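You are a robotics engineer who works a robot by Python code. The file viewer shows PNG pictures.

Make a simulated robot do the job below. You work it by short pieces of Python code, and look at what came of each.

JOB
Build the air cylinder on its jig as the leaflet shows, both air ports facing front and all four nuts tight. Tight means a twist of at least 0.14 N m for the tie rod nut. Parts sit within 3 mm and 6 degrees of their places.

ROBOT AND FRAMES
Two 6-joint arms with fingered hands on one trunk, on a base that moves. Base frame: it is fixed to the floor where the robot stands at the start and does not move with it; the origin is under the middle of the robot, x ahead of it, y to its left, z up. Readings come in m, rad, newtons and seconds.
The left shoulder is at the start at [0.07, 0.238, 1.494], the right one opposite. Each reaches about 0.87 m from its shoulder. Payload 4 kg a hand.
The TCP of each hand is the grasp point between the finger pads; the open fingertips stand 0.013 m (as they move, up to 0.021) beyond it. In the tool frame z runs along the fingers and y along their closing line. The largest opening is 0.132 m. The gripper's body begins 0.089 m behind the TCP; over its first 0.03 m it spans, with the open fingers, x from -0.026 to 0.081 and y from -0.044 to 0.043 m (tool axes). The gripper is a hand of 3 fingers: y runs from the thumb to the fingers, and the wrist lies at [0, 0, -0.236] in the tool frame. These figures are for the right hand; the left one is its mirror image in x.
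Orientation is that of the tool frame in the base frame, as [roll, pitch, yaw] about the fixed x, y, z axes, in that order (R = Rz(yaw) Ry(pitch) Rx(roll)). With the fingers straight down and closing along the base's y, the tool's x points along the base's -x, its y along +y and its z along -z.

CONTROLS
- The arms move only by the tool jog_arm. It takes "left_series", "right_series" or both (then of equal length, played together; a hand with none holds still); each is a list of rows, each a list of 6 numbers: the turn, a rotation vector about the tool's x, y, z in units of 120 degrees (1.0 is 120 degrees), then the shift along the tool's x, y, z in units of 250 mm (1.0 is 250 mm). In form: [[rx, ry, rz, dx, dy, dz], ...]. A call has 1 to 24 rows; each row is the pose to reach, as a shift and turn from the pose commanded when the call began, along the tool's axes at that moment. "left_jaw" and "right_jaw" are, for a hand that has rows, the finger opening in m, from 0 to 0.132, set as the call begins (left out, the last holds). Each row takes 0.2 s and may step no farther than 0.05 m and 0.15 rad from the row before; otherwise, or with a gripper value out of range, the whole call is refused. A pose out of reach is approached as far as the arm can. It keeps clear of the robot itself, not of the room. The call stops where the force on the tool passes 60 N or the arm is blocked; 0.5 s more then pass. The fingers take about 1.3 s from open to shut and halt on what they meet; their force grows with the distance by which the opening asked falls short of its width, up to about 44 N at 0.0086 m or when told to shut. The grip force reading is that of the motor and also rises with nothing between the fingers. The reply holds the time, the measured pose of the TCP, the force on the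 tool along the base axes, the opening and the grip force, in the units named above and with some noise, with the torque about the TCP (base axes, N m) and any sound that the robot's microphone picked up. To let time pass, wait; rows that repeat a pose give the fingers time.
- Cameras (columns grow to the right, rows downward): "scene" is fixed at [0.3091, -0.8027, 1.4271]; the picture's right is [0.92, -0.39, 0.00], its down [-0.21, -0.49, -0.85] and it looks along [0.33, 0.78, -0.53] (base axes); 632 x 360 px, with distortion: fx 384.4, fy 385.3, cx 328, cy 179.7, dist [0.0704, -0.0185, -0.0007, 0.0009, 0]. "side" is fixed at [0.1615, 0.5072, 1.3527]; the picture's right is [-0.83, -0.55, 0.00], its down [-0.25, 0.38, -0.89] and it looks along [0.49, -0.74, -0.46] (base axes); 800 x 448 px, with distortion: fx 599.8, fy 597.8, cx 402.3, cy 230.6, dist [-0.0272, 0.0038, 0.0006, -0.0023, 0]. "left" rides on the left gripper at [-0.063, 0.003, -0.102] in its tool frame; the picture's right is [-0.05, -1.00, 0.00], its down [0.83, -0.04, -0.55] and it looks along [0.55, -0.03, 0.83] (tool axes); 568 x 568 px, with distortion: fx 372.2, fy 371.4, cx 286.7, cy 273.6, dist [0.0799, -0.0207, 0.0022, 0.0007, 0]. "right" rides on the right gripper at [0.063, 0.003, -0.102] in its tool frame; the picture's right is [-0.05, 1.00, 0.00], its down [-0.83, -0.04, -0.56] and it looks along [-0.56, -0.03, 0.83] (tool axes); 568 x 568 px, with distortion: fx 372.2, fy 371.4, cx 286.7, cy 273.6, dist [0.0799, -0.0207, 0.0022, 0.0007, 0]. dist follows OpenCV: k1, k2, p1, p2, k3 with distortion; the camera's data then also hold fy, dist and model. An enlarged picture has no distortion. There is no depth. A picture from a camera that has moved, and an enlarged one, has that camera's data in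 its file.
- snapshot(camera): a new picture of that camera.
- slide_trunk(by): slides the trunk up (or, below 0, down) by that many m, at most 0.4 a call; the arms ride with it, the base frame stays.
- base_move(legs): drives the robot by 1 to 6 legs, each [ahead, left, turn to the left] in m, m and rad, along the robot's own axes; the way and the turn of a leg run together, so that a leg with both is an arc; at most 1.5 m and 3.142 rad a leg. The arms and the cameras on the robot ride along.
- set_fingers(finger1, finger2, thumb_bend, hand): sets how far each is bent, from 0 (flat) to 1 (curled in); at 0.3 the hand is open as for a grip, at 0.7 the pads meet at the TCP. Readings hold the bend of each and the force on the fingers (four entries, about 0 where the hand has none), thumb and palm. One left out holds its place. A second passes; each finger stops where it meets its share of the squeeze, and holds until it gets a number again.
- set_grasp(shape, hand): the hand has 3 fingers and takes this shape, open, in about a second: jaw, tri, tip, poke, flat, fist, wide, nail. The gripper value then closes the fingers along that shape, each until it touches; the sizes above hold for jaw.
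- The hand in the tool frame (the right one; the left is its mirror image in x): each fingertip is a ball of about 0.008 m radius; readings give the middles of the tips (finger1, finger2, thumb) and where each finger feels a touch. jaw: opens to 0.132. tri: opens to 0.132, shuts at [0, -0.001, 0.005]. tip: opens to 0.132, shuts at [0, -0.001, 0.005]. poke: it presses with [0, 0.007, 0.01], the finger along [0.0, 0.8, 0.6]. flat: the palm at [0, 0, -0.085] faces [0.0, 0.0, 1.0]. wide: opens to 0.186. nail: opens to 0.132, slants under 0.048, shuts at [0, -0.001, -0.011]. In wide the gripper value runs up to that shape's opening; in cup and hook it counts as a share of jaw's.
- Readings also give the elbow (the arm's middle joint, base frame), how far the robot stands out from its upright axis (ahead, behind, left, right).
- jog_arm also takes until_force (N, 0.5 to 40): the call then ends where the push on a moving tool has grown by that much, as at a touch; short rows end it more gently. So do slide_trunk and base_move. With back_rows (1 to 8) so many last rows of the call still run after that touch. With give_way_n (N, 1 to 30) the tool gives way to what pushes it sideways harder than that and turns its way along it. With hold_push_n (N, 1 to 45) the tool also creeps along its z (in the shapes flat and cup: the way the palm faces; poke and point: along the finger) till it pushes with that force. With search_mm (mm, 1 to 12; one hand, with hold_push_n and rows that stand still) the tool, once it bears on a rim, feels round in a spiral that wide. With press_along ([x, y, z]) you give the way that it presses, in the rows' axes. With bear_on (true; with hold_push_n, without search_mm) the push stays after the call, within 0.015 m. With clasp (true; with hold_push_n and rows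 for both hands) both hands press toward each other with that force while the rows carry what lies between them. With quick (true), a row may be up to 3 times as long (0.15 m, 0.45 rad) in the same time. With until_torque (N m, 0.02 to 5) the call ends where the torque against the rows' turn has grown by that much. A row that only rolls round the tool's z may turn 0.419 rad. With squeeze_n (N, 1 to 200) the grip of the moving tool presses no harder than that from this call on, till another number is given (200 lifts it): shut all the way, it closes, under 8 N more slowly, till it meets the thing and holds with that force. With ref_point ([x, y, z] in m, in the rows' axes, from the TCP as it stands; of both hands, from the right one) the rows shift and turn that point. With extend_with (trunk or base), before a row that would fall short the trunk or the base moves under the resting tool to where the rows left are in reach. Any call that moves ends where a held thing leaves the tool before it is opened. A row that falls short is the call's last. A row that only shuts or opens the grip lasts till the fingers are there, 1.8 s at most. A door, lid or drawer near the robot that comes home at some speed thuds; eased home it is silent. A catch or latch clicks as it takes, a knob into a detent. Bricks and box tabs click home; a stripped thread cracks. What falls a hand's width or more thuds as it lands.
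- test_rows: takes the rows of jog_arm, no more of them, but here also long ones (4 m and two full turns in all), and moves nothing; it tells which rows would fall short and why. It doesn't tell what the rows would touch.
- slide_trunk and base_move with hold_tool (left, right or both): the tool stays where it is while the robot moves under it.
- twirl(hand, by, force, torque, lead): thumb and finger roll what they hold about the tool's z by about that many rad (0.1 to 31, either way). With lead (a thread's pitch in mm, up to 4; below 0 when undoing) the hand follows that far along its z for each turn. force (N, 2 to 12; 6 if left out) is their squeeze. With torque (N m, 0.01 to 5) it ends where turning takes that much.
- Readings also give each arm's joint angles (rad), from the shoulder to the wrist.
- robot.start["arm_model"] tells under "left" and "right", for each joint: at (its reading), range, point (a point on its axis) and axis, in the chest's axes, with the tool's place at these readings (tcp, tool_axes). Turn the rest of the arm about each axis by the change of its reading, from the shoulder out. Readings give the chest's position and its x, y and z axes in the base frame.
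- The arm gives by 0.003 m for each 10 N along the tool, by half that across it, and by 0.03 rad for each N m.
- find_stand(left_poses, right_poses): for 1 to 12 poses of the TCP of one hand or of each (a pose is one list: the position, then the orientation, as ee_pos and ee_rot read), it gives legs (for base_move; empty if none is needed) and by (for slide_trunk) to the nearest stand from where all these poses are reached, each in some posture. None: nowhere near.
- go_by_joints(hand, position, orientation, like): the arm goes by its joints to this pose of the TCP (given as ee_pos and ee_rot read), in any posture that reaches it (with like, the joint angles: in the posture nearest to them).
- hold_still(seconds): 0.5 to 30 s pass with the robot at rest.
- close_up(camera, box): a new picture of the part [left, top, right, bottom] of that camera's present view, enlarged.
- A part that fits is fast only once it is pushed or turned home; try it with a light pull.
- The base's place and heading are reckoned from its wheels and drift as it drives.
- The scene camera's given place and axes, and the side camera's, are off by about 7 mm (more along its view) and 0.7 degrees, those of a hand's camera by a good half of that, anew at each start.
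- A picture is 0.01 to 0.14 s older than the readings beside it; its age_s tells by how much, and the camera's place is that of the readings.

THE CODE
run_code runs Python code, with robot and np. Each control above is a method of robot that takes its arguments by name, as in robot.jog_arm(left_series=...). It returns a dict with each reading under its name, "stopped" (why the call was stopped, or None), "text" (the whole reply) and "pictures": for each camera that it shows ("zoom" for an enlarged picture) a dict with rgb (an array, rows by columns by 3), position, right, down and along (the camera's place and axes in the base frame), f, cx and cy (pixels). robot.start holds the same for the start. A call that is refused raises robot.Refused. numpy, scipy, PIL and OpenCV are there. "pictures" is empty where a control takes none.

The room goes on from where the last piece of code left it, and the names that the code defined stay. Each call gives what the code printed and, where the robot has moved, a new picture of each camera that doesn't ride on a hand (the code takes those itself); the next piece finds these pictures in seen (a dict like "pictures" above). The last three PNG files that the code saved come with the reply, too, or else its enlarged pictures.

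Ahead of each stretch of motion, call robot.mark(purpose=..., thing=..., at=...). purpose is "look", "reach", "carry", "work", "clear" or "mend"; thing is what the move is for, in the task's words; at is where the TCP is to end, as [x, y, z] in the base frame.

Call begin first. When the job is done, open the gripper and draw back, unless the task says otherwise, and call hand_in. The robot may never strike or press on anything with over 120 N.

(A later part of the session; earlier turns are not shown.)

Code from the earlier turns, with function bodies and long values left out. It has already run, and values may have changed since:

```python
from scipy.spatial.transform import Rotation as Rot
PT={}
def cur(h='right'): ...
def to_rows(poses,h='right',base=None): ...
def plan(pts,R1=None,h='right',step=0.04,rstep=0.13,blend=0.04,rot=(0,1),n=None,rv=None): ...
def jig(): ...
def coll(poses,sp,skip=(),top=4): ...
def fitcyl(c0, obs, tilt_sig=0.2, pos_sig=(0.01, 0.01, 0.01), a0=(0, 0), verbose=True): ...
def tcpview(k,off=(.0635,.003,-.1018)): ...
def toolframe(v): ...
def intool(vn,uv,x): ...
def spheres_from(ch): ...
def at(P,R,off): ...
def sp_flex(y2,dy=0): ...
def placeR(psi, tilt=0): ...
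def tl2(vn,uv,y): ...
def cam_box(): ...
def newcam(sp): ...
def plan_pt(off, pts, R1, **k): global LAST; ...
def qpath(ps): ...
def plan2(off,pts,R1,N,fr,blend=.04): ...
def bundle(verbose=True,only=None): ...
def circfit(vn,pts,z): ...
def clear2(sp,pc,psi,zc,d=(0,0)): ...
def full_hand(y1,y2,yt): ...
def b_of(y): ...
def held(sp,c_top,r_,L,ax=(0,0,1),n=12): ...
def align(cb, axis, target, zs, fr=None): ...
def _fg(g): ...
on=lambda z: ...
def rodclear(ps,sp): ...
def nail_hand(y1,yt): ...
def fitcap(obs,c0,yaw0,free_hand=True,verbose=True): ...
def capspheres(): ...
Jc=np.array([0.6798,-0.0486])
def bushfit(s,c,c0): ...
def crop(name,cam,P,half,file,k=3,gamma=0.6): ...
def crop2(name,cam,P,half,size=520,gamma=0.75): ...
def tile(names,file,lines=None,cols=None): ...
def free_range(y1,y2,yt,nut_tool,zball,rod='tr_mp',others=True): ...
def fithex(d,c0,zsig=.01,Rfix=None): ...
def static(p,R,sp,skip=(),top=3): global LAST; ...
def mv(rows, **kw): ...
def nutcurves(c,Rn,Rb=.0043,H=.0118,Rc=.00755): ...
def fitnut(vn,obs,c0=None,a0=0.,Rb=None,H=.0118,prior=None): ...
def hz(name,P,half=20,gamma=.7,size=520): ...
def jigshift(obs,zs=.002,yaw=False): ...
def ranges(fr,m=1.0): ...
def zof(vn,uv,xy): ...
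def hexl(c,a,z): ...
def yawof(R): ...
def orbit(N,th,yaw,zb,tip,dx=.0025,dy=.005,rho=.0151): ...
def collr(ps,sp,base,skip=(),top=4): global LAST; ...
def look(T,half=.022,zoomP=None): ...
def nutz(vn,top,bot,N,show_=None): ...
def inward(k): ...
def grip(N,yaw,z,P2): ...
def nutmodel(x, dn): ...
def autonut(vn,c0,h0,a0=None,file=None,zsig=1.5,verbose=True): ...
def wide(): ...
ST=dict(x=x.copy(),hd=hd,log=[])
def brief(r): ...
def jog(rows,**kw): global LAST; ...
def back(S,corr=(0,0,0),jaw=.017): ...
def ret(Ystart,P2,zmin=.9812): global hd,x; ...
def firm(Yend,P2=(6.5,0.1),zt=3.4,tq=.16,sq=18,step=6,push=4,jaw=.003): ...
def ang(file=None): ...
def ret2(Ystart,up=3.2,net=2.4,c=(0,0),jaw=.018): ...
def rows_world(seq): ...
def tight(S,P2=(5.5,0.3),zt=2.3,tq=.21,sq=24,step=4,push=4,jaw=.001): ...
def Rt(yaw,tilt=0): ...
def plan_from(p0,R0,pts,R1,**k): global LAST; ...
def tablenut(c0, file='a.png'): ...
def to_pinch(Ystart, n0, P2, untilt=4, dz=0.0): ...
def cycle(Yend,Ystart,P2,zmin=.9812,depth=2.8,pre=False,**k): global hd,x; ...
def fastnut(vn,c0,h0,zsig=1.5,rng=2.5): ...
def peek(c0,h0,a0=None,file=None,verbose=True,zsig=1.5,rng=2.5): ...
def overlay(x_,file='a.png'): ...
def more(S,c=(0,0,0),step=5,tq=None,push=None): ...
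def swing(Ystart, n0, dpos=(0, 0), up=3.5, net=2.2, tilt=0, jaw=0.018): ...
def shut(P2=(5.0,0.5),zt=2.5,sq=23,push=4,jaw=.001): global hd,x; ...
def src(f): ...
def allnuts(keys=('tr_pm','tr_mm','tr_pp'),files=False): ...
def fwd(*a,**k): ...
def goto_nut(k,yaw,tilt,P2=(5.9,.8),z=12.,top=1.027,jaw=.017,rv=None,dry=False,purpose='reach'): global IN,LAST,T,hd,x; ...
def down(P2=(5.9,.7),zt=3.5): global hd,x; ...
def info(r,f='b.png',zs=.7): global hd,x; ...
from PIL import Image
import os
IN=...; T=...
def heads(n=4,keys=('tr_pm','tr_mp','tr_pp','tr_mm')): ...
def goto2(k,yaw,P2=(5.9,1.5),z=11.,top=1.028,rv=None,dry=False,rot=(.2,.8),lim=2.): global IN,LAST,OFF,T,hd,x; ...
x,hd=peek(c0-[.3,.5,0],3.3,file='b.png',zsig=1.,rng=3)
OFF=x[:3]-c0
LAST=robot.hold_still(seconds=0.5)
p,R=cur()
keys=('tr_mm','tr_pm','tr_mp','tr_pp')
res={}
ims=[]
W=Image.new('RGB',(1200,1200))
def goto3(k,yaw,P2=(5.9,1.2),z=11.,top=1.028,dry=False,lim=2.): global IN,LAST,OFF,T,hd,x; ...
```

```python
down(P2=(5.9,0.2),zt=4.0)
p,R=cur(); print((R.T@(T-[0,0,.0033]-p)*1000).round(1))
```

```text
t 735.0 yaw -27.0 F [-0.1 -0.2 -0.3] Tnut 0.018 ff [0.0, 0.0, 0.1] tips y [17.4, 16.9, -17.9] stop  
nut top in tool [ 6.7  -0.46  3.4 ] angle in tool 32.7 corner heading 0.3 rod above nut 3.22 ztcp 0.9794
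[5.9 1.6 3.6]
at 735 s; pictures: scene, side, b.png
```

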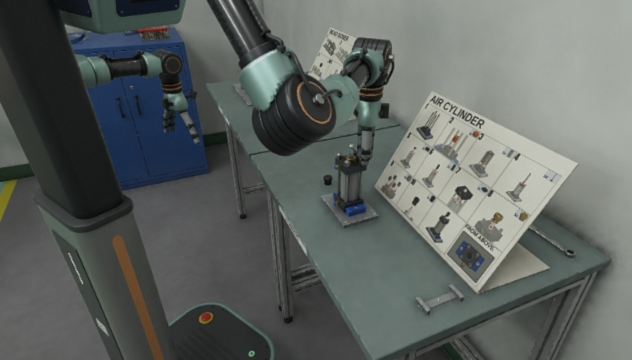

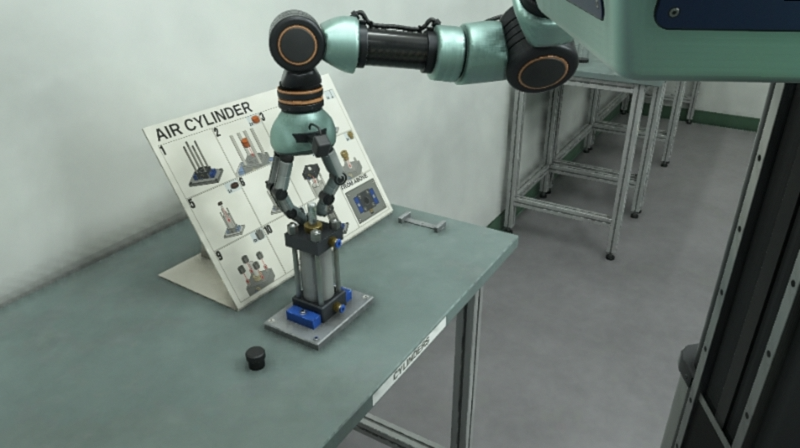

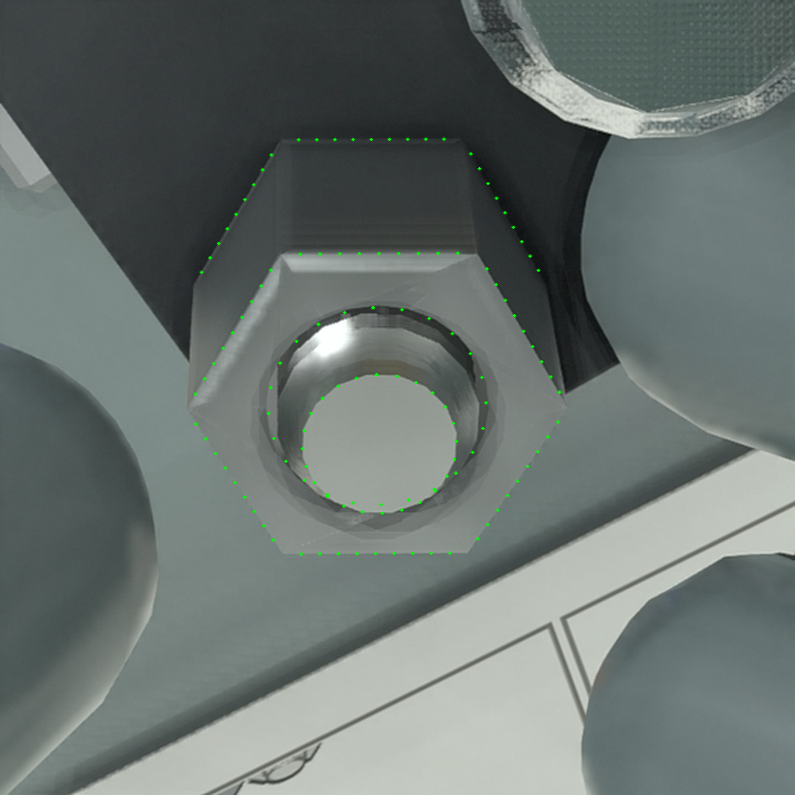

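```python
robot.mark(purpose='work',thing='tie rod nut',at=[float(v) for v in cur()[0]])
shut(P2=(6.3,-0.1),zt=2.8,sq=22,push=4)
p,R=cur(); print(LAST['right_fingertips'],R.T@np.array(LAST['right_force']),(R.T@(T-[0,0,.0033]-p)*1000).round(1))
OFF=np.array([-.4,-1.2,0]); print(allnuts(('tr_mm','tr_mp','tr_pp'))); x,hd=peek(x[:3],3.3,file='b.png',zsig=.6,rng=1.5)
```

```text
t 737.2 yaw -27.0 F [ 0.5 -6.5  4.2] Tnut -0.015 ff [14.2, 0.0, 25.4] tips y [10.4, -7.6, -2.1] stop  
   touch [[0.0107, 0.0101, 0.007], None, [0.0033, -0.0022, 0.0057]] 22.1
nut top in tool [8.21 2.74 3.33] angle in tool 36.0 corner heading 56.9 rod above nut 3.55 ztcp 0.979
[[0.0114, 0.0104, 0.0042], [-0.0122, -0.0076, -0.0024], [-0.0003, -0.0021, 0.0011]] [-3.4026 -5.5784 -4.1766] [7.9 3.4 4.1]
[('tr_mm', np.float64(38.8), np.float64(3.46), [0.5, 0.4, -0.3]), ('tr_mp', np.float64(1.8), np.float64(3.36), [0.4, 0.6, 0.6]), ('tr_pp', np.float64(38.7), np.float64(3.4), [0.5, 0.4, -0.7])]
nut top in tool [8.15 2.72 3.4 ] angle in tool 36.0 corner heading 56.9 rod above nut 3.5 ztcp 0.9791
at 737 s; pictures: scene, side, b.png
```

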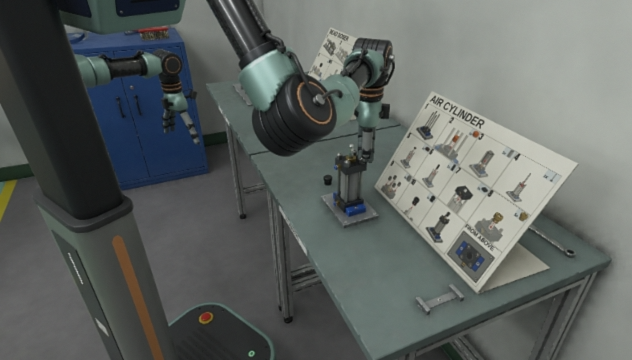

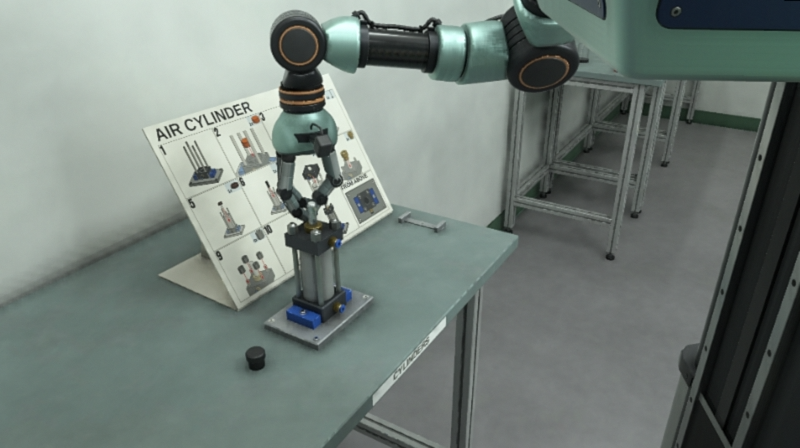

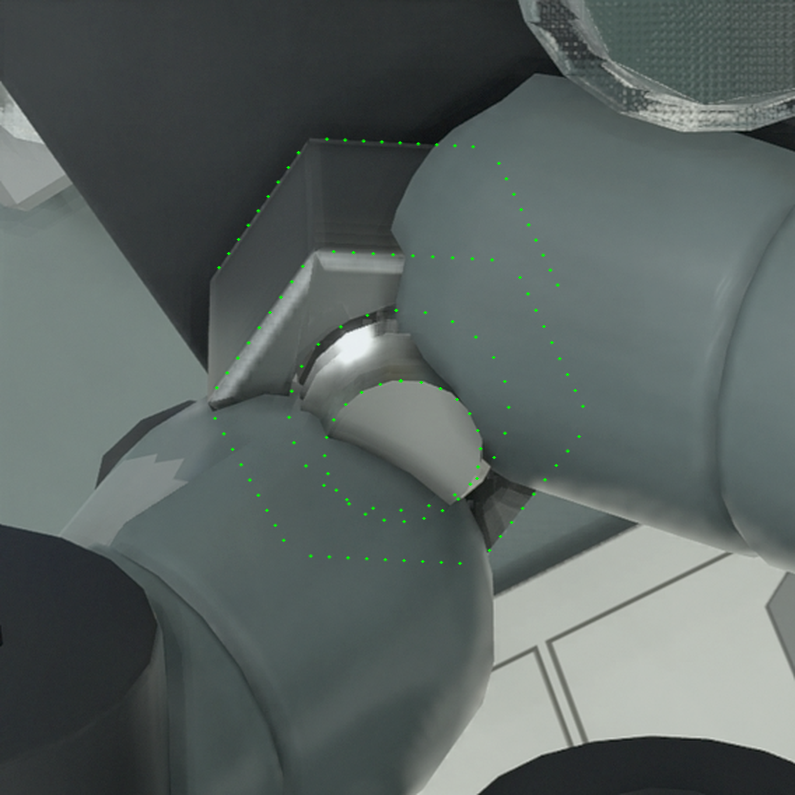

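```python
ST['ref']=[.0078,.0025,.005]
r=jog(rows_world([(a,0,(.3*min(1,a/10),-.5*min(1,a/10),.3)) for a in (4,8,12,16)]),ref_point=ST['ref'],until_torque=.24)
brief(r); print(r['right_ft_torque'],r.get('right_touch'),cur()[1].T@np.array(LAST['right_force']))
p,R=cur(); c0=R.T@(T-[0,0,.0033]-p)*1000; print(c0); x,hd=peek(c0+[0,-.9,0],3.3,file='b.png',zsig=.7,rng=1.5)
```

```text
t 738.5 yaw -42.5 F [-2.3 -3.1  1.3] Tnut -0.009 ff [13.0, 0.1, 18.9] tips y [12.1, -7.9, -0.1] stop  
[-0.09, 0.01, 0.02] [[0.0098, 0.0117, 0.0082], None, [0.0029, -0.0014, 0.0079]] [-0.3992 -3.8399 -1.2985]
[7.0272 6.1355 3.1512]
nut top in tool [6.77 4.21 3.68] angle in tool 21.6 corner heading 55.6 rod above nut 3.52 ztcp 0.9794
at 738 s; pictures: scene, side, b.png
```

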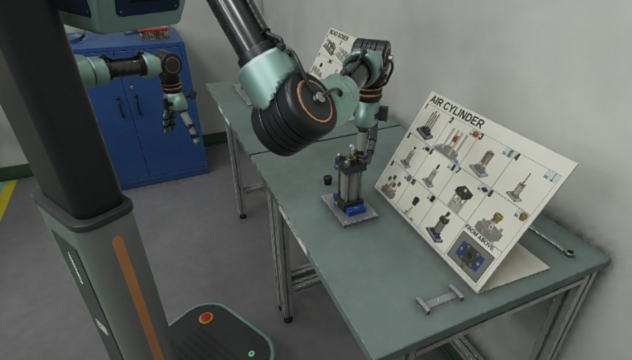

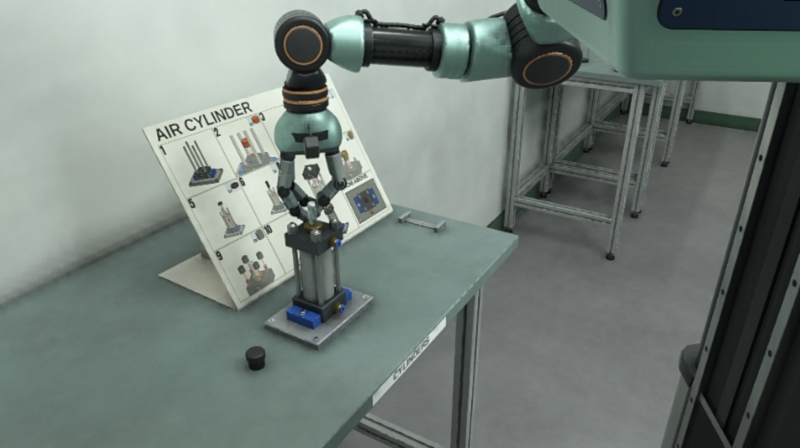

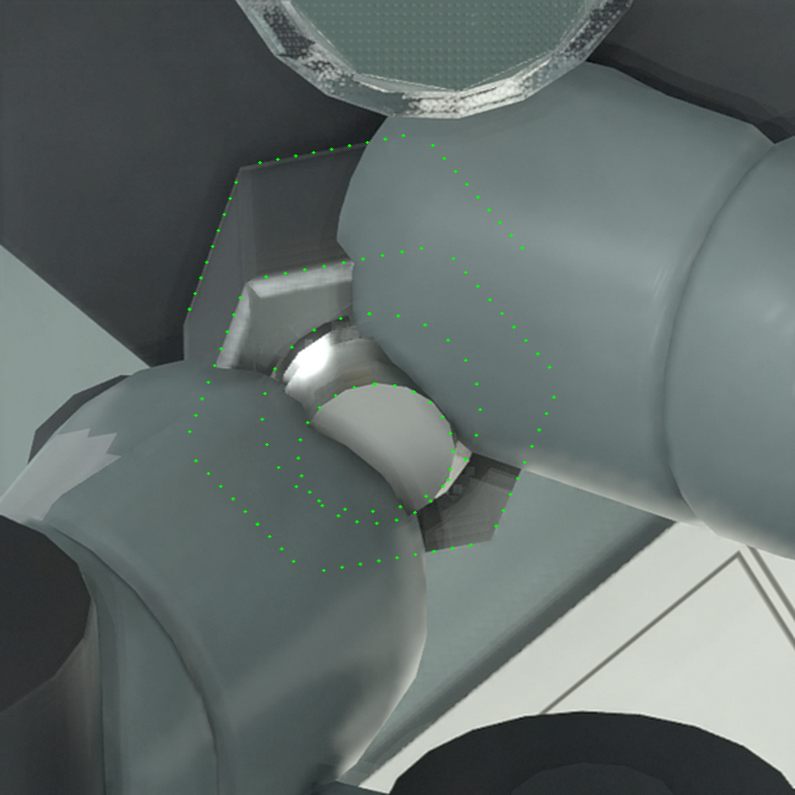

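```python
ST['ref']=[.007,.0045,.005]
r=jog(rows_world([(2.5,0,(-.3,0,.2)),(5,0,(-.5,0,.3))]),ref_point=ST['ref'],until_torque=.25)
brief(r); print(r['right_ft_torque'],r.get('right_touch'),cur()[1].T@np.array(LAST['right_force']))
x,hd=peek([6.8,4.6,4.2],3.3,file='b.png',zsig=.7,rng=1.)
```

```text
t 739.5 yaw -47.1 F [-2.8 -0.7  3.4] Tnut 0.006 ff [15.6, 0.0, 24.9] tips y [12.1, -7.9, -0.1] stop stopped in row 2 (right hand): the torque grew by the amount asked; th 
[-0.03, 0.07, 0.03] [[0.0096, 0.0114, 0.0077], None, [0.0016, -0.0005, 0.0063]] [ 1.4088 -2.5406 -3.3839]
nut top in tool [6.31 4.81 3.82] angle in tool 18.2 corner heading 54.7 rod above nut 3.52 ztcp 0.9795
at 740 s; pictures: scene, side, b.png
```

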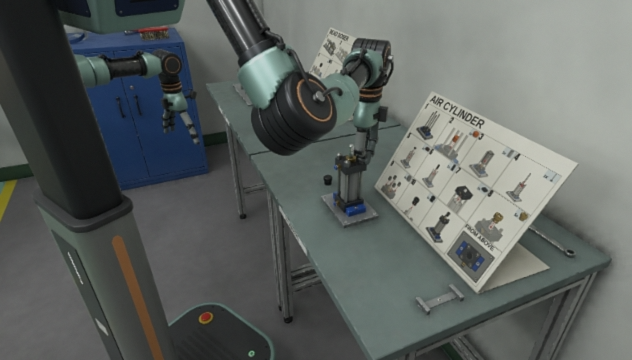

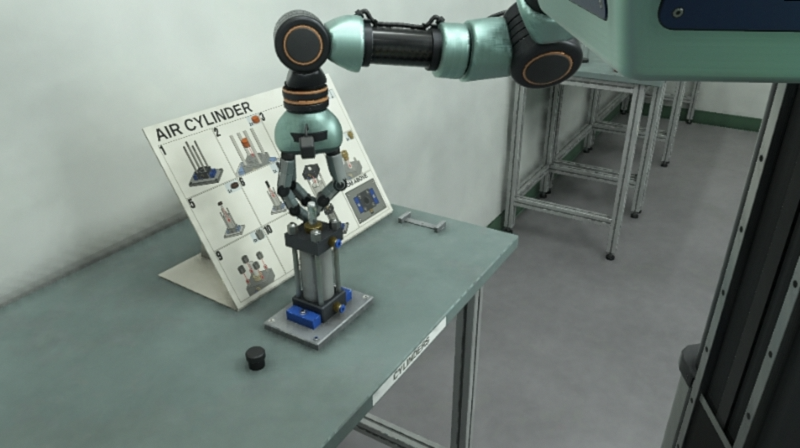

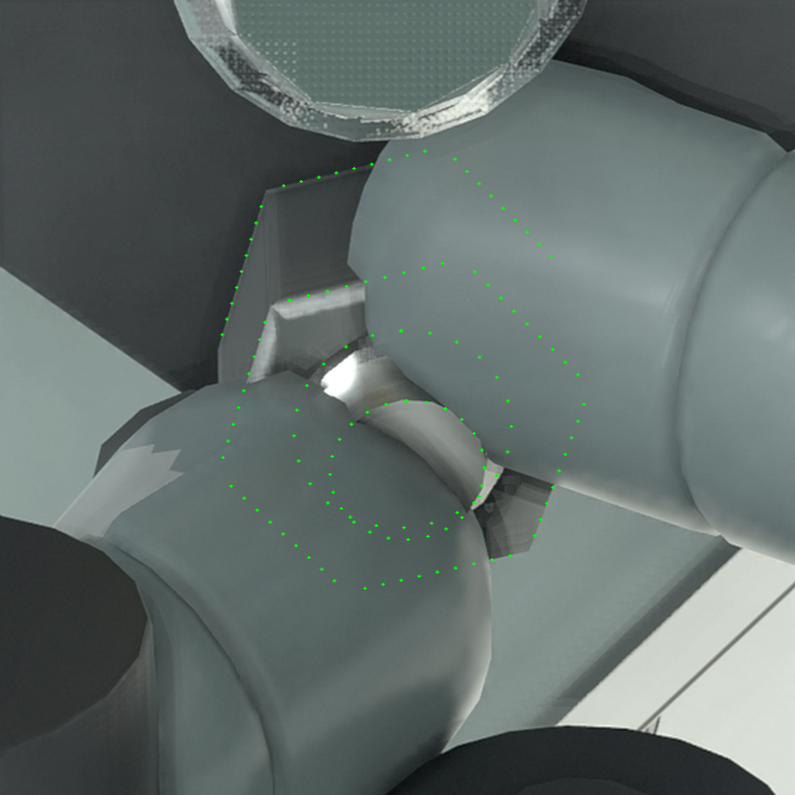

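```python
p,R=cur()
robot.mark(purpose='clear',thing='tie rod nut',at=[float(p[0]),float(p[1]),float(p[2]+.01)])
r=jog(rows_world([(0,0,(0,.7,-.3)),(0,0,(0,1.5,-1.5)),(-1,0,(0,2,-6)),(-3,0,(0,2,-10))]),jaw=.017,squeeze_n=14,ref_point=ST['ref'])
brief(r); print(r.get('right_touch'))
p,R=cur(); c0=R.T@(T-[0,0,.0033]-p)*1000; print(c0); x,hd=peek(c0-[.3,1,0],3.3,file='b.png',zsig=.7,rng=3)
OFF=x[:3]-c0; print(OFF)
print(allnuts(('tr_mm','tr_mp','tr_pp')))
```

```text
t 742.4 yaw -44.0 F [0.  0.6 0.3] Tnut 0.001 ff [0.0, 0.0, 0.0] tips y [16.5, 16.0, -16.7] stop  
None
[ 8.0463  1.2019 12.9332]
nut top in tool [ 7.17  1.47 11.81] angle in tool 21.2 corner heading 54.9 rod above nut 3.32 ztcp 0.9877
[-0.8715  0.2657 -1.125 ]
[('tr_mm', np.float64(38.9), np.float64(3.22), [-0.2, -0.2, 0.6]), ('tr_mp', np.float64(1.8), np.float64(2.72), [-0.3, -0.1, 0.7]), ('tr_pp', np.float64(39.1), np.float64(3.18), [-0.2, -0.1, 0.1])]
at 742 s; pictures: scene, side, b.png
```

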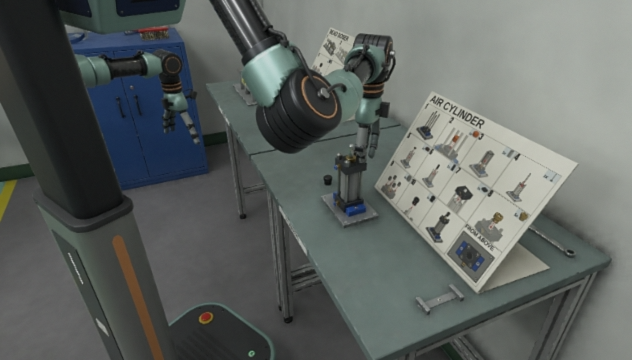

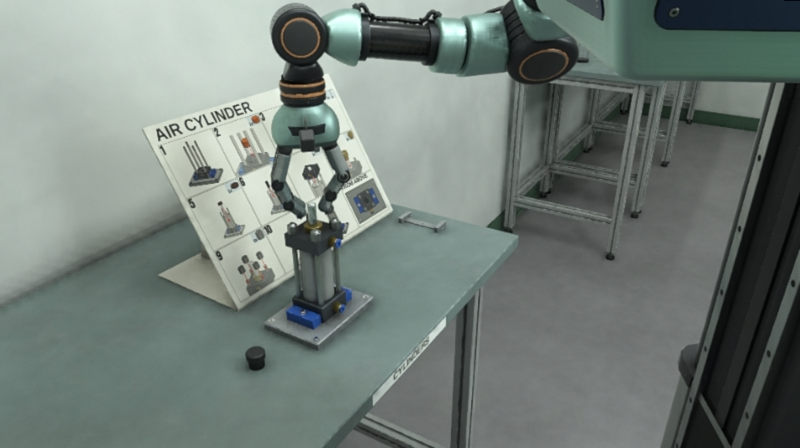

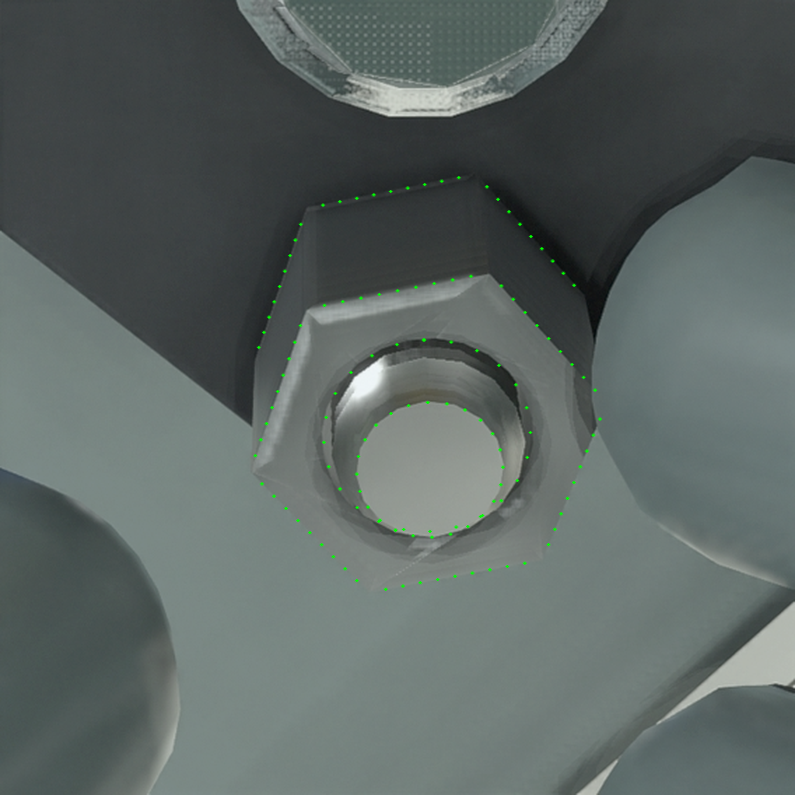

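```python
if goto3('tr_pp',66):
    if abs(x[0]-5.6)<2 and abs(x[1]-.4)<2: down(P2=(5.8,0.3),zt=4.0)
    p,R=cur(); print((R.T@(T-[0,0,.0033]-p)*1000).round(1))
```

```text
19
clearance [('nut_pp', (3.4, 'f1', 18)), ('tr_pp', (4.9, 'th', 18)), ('bushJ', (4.9, 'f1', 18)), ('nut_pm', (6.8, 'f1', 0)), ('tr_pm', (7.0, 'f1', 0)), ('nut_mp', (7.5, 'f1', 18))]
q min [-0.18  0.43  0.    1.95  0.45 -1.95 -2.03  0.  ] max [-0.03  0.81  0.    2.06  0.82 -1.71  0.06  0.  ] max step [0.02 0.06 0.   0.04 0.06 0.04 0.15 0.  ]
  t 746.5 yaw 65.9 F [ 0.4 -0.1  0.3] Tnut -0.023 ff [0.0, 0.1, 0.0] tips y [16.5, 16.0, -16.7] stop  
[ 5.0969 -1.5124 11.5592]
nut top in tool [ 5.35 -2.87 12.23] angle in tool 27.1 corner heading 38.8 rod above nut 3.2 ztcp 0.9882
[ 5.1 -1.5 11.6]
at 747 s; pictures: scene, side, b.png
```

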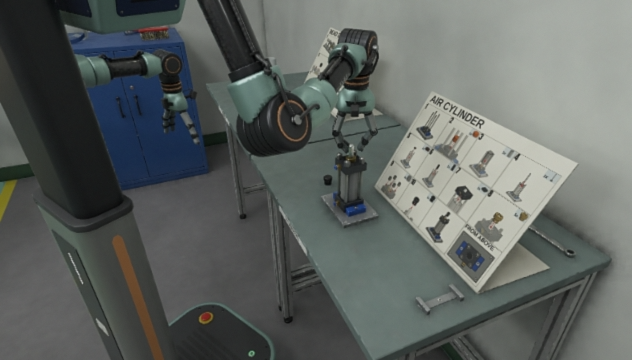

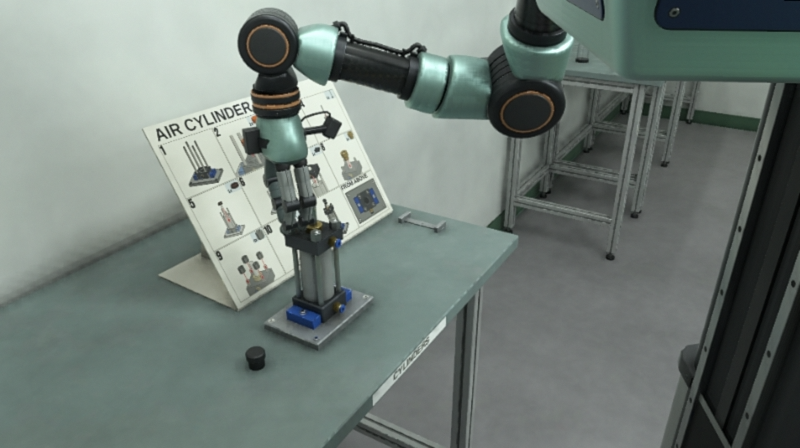

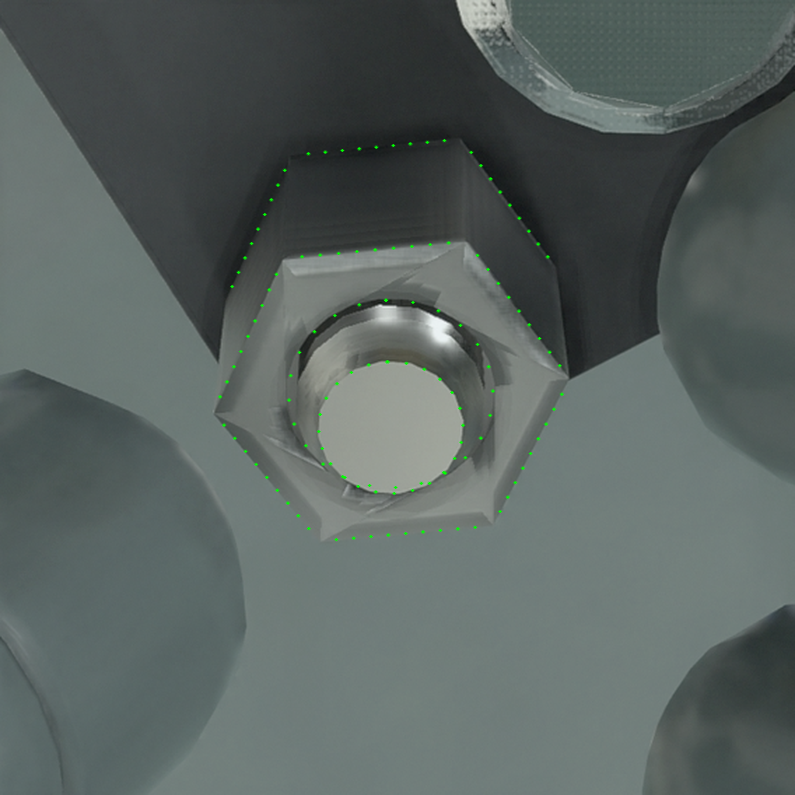

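```python
x,hd=peek(x[:3],3.3,zsig=.6,rng=2); x[2]=(x[2]+11.6)/2
down(P2=(5.8,0.1),zt=4.0)
p,R=cur(); print((R.T@(T-[0,0,.0033]-p)*1000).round(1))
```

```text
nut top in tool [ 5.38 -2.87 12.16] angle in tool 26.8 corner heading 39.0 rod above nut 3.2 ztcp 0.9882
  t 747.4 yaw 65.9 F [ 0.4  0.1 -0.4] Tnut -0.021 ff [0.1, 0.1, 0.0] tips y [16.5, 16.0, -16.7] stop  
nut top in tool [5.97 1.5  4.15] angle in tool 26.8 corner heading 38.9 rod above nut 3.24 ztcp 0.9801
[5.2 3.4 2.5]
at 747 s; pictures: scene, side, b.png
```

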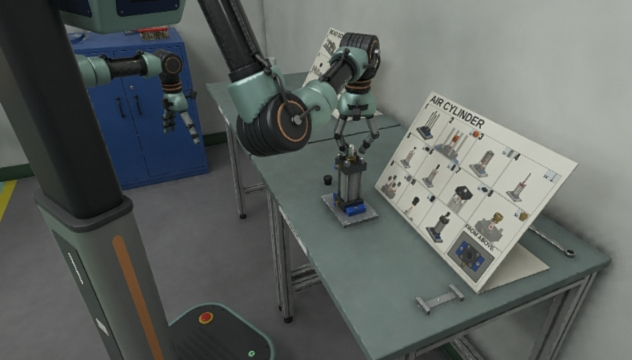

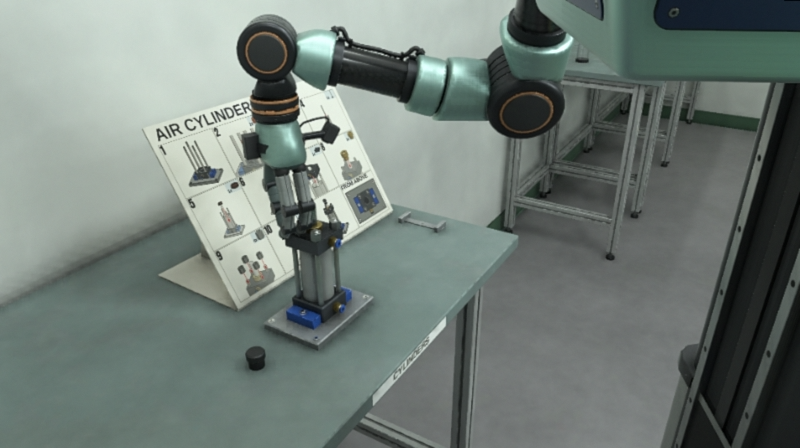

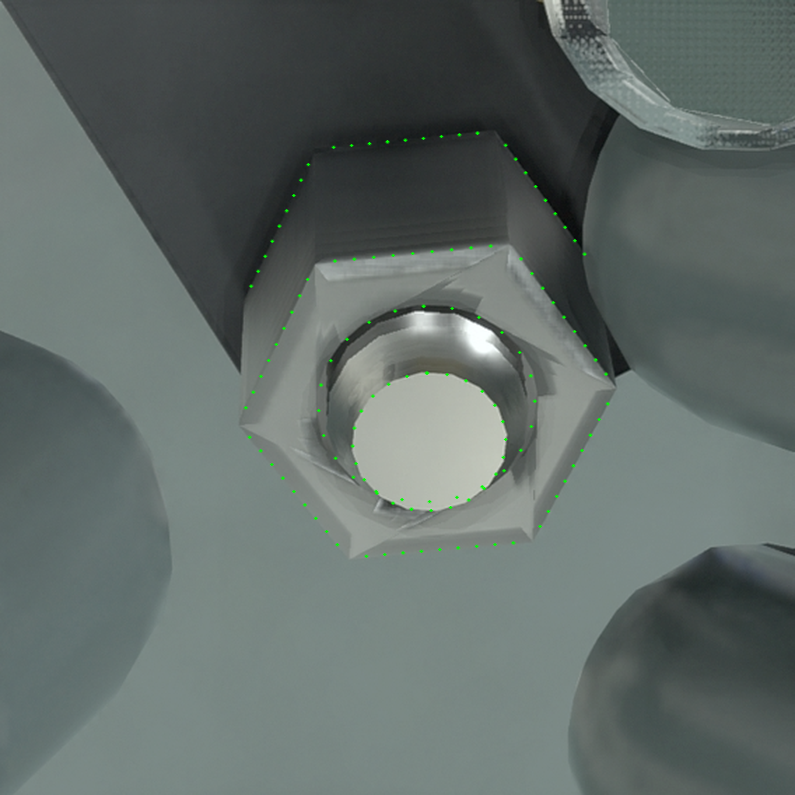

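```python
LAST=robot.hold_still(seconds=1.0); x[:3]=[5.9,.8,3.8]; info(LAST,zs=.6)
```

```text
t 748.4 yaw 65.9 F [ 0.2  0.7 -0.4] Tnut -0.006 ff [0.1, 0.1, 0.0] tips y [16.5, 16.0, -16.7] stop  
   touch None T [-0.01, 0.01, -0.01] gf 0.1 tips z [4.8, 5.1, 4.0]
nut top in tool [5.84 1.3  3.87] angle in tool 26.2 corner heading 39.6 rod above nut 3.4 ztcp 0.9797
   by readings [5.1 3.4 2.6]
at 748 s; pictures: scene, side, b.png
```

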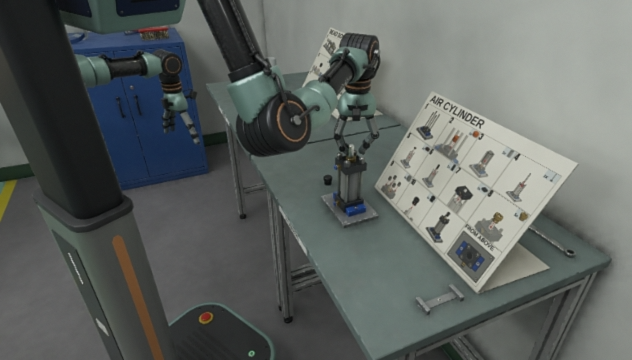

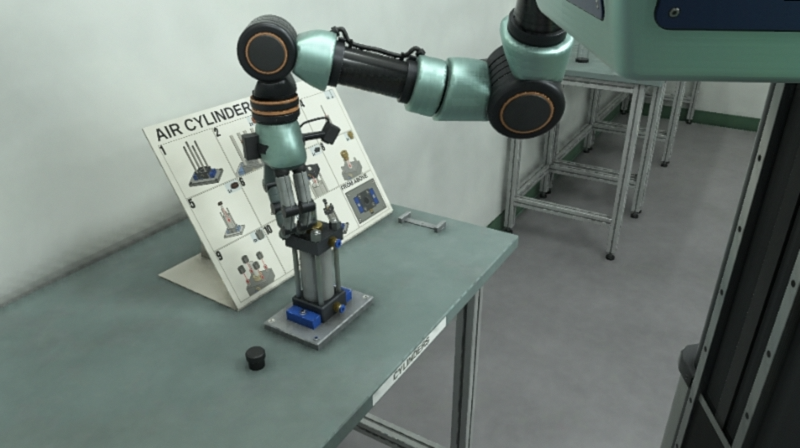

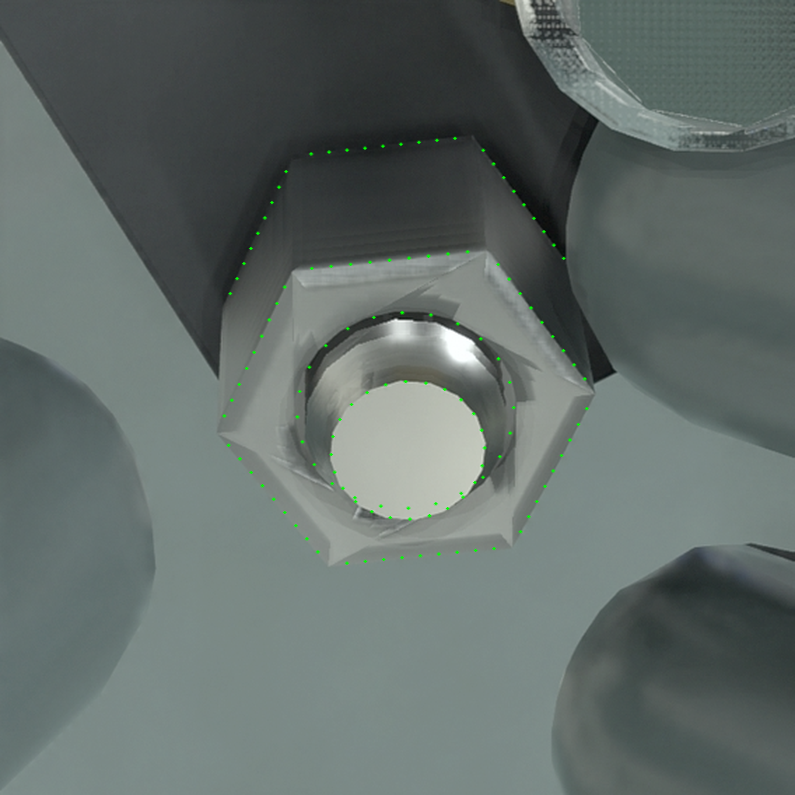

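```python
robot.mark(purpose='work',thing='tie rod nut',at=[float(v) for v in cur()[0]])
shut(P2=(6.0,0.5),zt=3.3,sq=22,push=4)
p,R=cur(); print(LAST['right_fingertips'],R.T@np.array(LAST['right_force']),(R.T@(T-[0,0,.0033]-p)*1000).round(1))
```

```text
t 750.1 yaw 65.9 F [4.4 2.7 3.4] Tnut 0.044 ff [11.6, 0.1, 19.7] tips y [11.3, -3.4, -3.1] stop  
   touch [[0.009, 0.0104, 0.0099], None, [0.0034, -0.0028, 0.0056]] 21.8
nut top in tool [5.05 2.01 3.6 ] angle in tool 44.0 corner heading 22.0 rod above nut 3.75 ztcp 0.979
[[0.0123, 0.0113, 0.0059], [-0.0121, -0.0034, 0.0002], [0.0008, -0.0031, 0.0017]] [-4.243  -2.9315 -3.4078] [9.1 2.5 2.6]
at 750 s; pictures: scene, side, b.png
```

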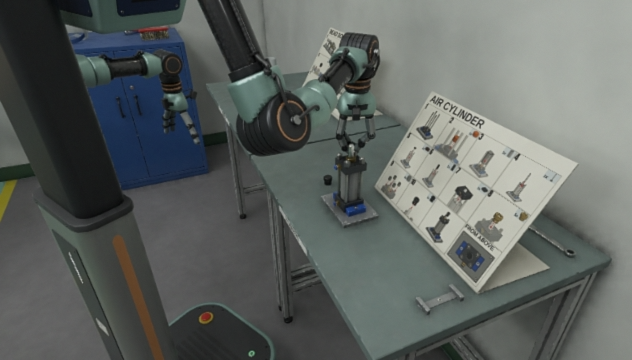

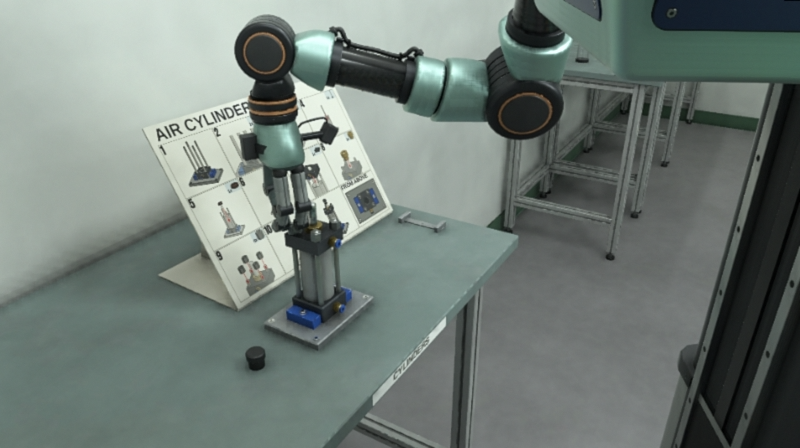

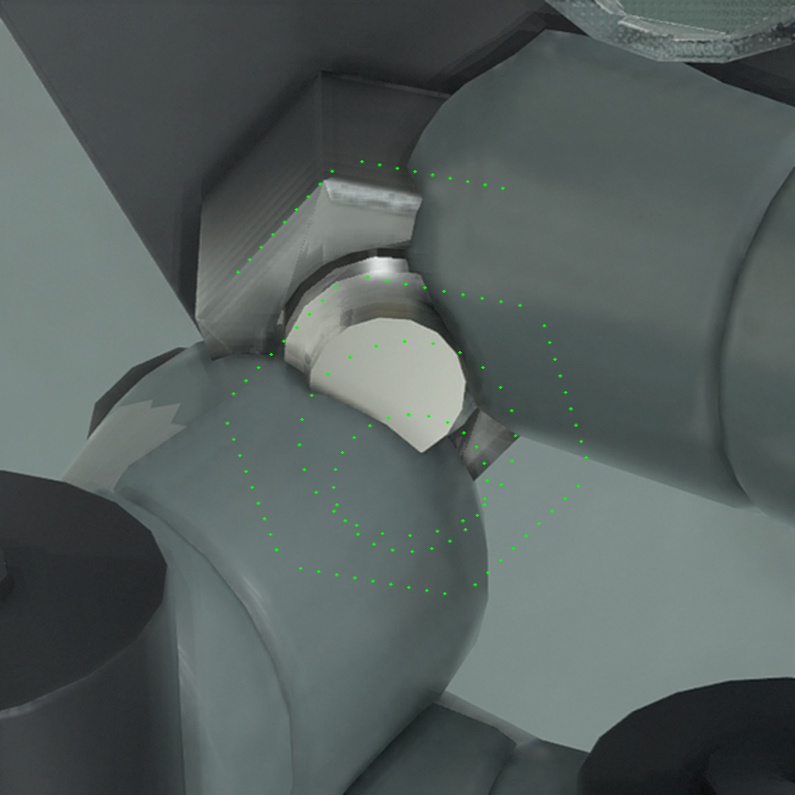

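```python
x,hd=peek([9.0,1.3,3.4],3.3,file='b.png',zsig=.7,rng=1.5)
OFF=x[:3]-cur()[1].T@(T-[0,0,.0033]-cur()[0])*1000; print(OFF); print(allnuts(('tr_mm','tr_mp','tr_pm'))); x,hd=peek(x[:3],3.3,file='b.png',zsig=.7,rng=1.)
```

```text
nut top in tool [9.14 1.14 3.1 ] angle in tool 46.7 corner heading 19.3 rod above nut 3.3 ztcp 0.979
[ 0.0791 -1.3941  0.547 ]
[('tr_mm', np.float64(39.8), np.float64(3.54), [-0.3, 0.2, 1.3]), ('tr_mp', np.float64(2.8), np.float64(3.32), [-0.3, 0.2, 1.1]), ('tr_pm', np.float64(56.3), np.float64(3.4), [-0.5, 0.1, 1.0])]
nut top in tool [9.2  1.17 3.02] angle in tool 46.4 corner heading 19.5 rod above nut 3.36 ztcp 0.9789
at 750 s; pictures: b.png
```

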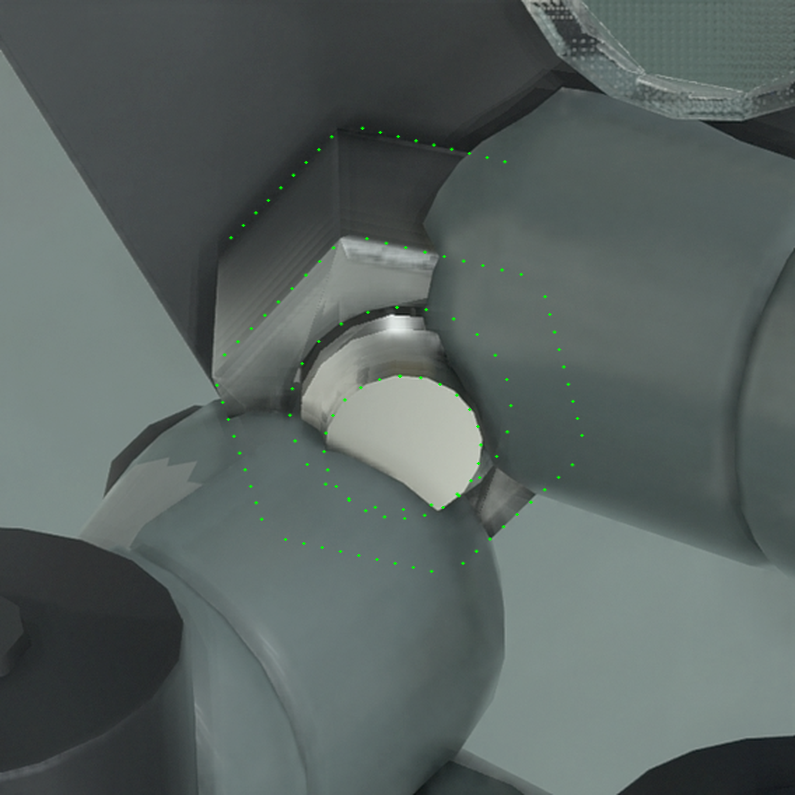

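```python
ST['ref']=[.0075,.0015,.005]
r=jog(rows_world([(a,0,(0,-.3*min(1,a/10),.2)) for a in (4,9,14)]),ref_point=ST['ref'],until_torque=.24)
brief(r); print(r['right_ft_torque'],r.get('right_touch'),cur()[1].T@np.array(LAST['right_force']))
p,R=cur(); c0=R.T@(T-[0,0,.0033]-p)*1000; print(c0); x,hd=peek(c0+[0,-1.3,.5],3.3,file='b.png',zsig=.7,rng=1.5)
```

```text
t 751.2 yaw 52.1 F [-5.5  3.9  1.1] Tnut 0.0 ff [8.0, 0.0, 0.1] tips y [3.3, -8.0, 13.1] stop  
[0.06, 0.04, -0.05] [[0.0079, 0.0039, 0.0081], None, None] [ 0.3093  6.7415 -1.0614]
[ 4.1544 -1.5971  2.3228]
nut top in tool [ 4.97 -4.37  2.6 ] angle in tool 33.5 corner heading 18.5 rod above nut 3.48 ztcp 0.9783
at 751 s; pictures: scene, side, b.png
```

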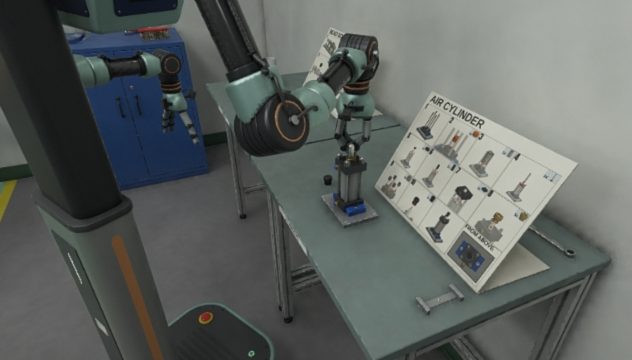

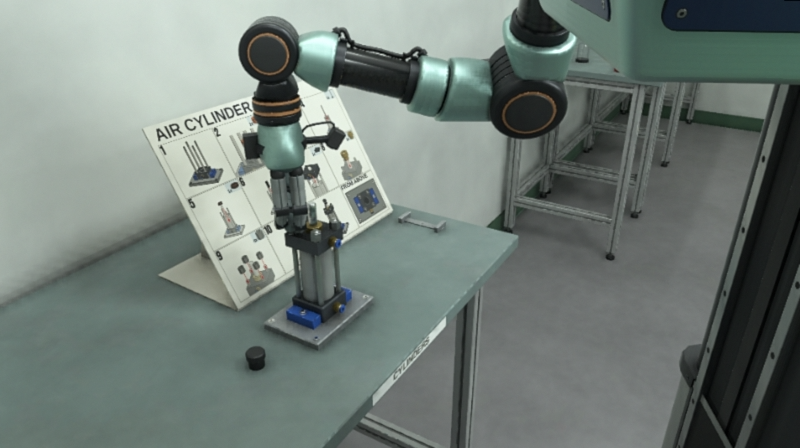

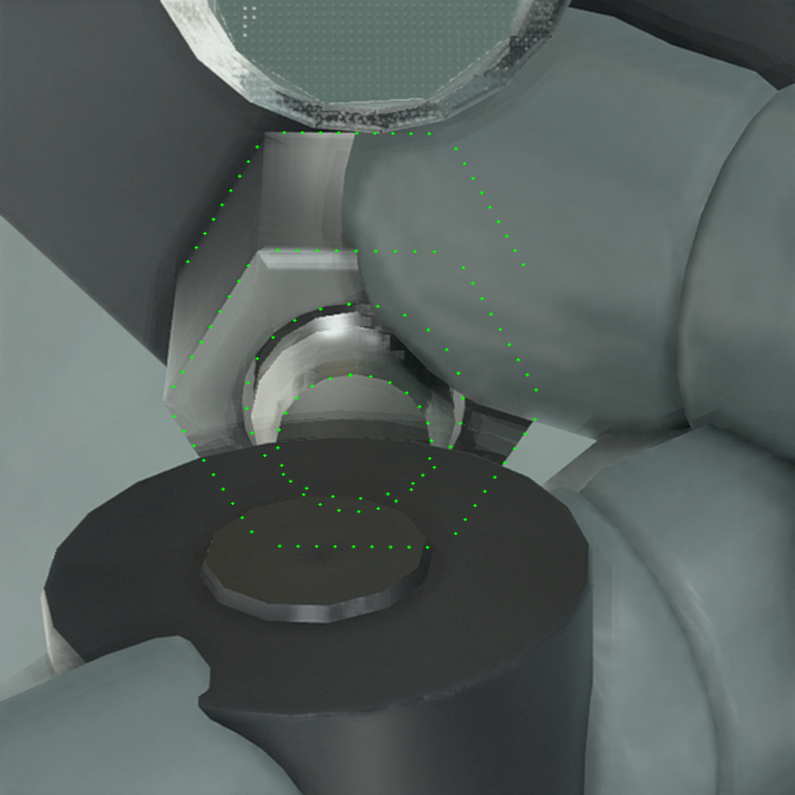

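```python
print(LAST['right_fingertips'])
p,R=cur()
robot.mark(purpose='mend',thing='tie rod nut',at=[float(p[0]),float(p[1]),float(p[2]+.012)])
r=jog([(0,0,0,0,2,-4),(0,0,0,0,3,-9),(0,0,0,0,2,-14)],squeeze_n=6)
brief(r); print(r.get('right_touch'),r['right_ee_pos'],r['right_fingertips'])
```

```text
[[0.012, 0.0033, 0.0038], [-0.0122, -0.008, -0.002], [0.0004, 0.0131, -0.006]]
  t 752.6 yaw 52.1 F [-4.9  1.3 -0.8] Tnut -0.018 ff [8.5, 0.0, 0.0] tips y [4.0, -3.9, 8.5] stop  
[[0.0066, 0.0034, 0.0099], None, None] [0.7, -0.0226, 0.9907] [[0.0117, 0.004, 0.0057], [-0.0123, -0.0039, 0.0019], [-0.0002, 0.0085, 0.0]]
at 753 s; pictures: scene, side
```

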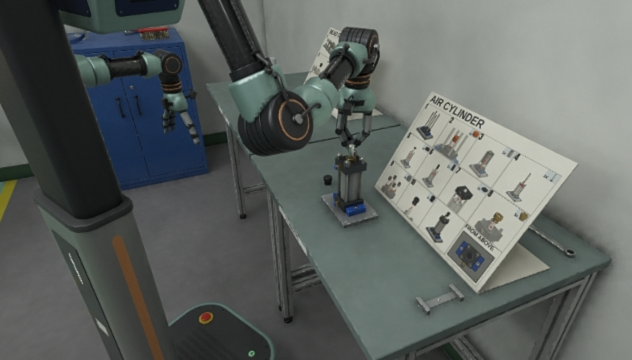

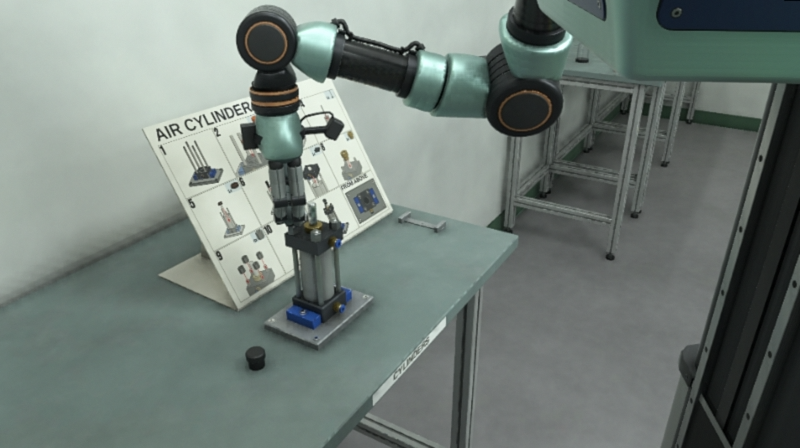

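```python
r=jog([(0,0,0,0,0,-3),(0,0,0,0,-1,-3),(0,0,0,0,-2,-2)],jaw=.017,squeeze_n=14)
brief(r); print(r.get('right_touch'),r['right_ee_pos'])
LAST=robot.hold_still(seconds=.5)
p,R=cur(); c0=R.T@(T-[0,0,.0033]-p)*1000; print(c0); x,hd=peek(c0+[0,-1.3,.5],3.3,file='b.png',zsig=.7,rng=2.5); OFF=x[:3]-c0
print(allnuts(('tr_mm','tr_mp','tr_pm'))); x,hd=peek(x[:3],3.3,file='b.png',zsig=.7,rng=1.)
```

```text
t 755.7 yaw 52.1 F [-0.2 -0.4  0.3] Tnut -0.011 ff [0.1, 0.1, 0.0] tips y [16.4, 15.6, -17.3] stop  
None [0.7051, -0.0246, 0.9943]
[ 5.8469  2.3948 17.6485]
nut top in tool [ 6.52  0.87 17.92] angle in tool 33.8 corner heading 18.4 rod above nut 3.16 ztcp 0.994
[('tr_mm', np.float64(39.8), np.float64(3.32), [0.1, 0.0, 0.7]), ('tr_mp', np.float64(3.5), np.float64(3.12), [0.0, -0.0, 0.4]), ('tr_pm', np.float64(56.7), np.float64(3.22), [-0.1, 0.0, 0.1])]
nut top in tool [ 6.55  0.87 17.85] angle in tool 33.6 corner heading 18.5 rod above nut 3.16 ztcp 0.9939
at 756 s; pictures: scene, side, b.png
```

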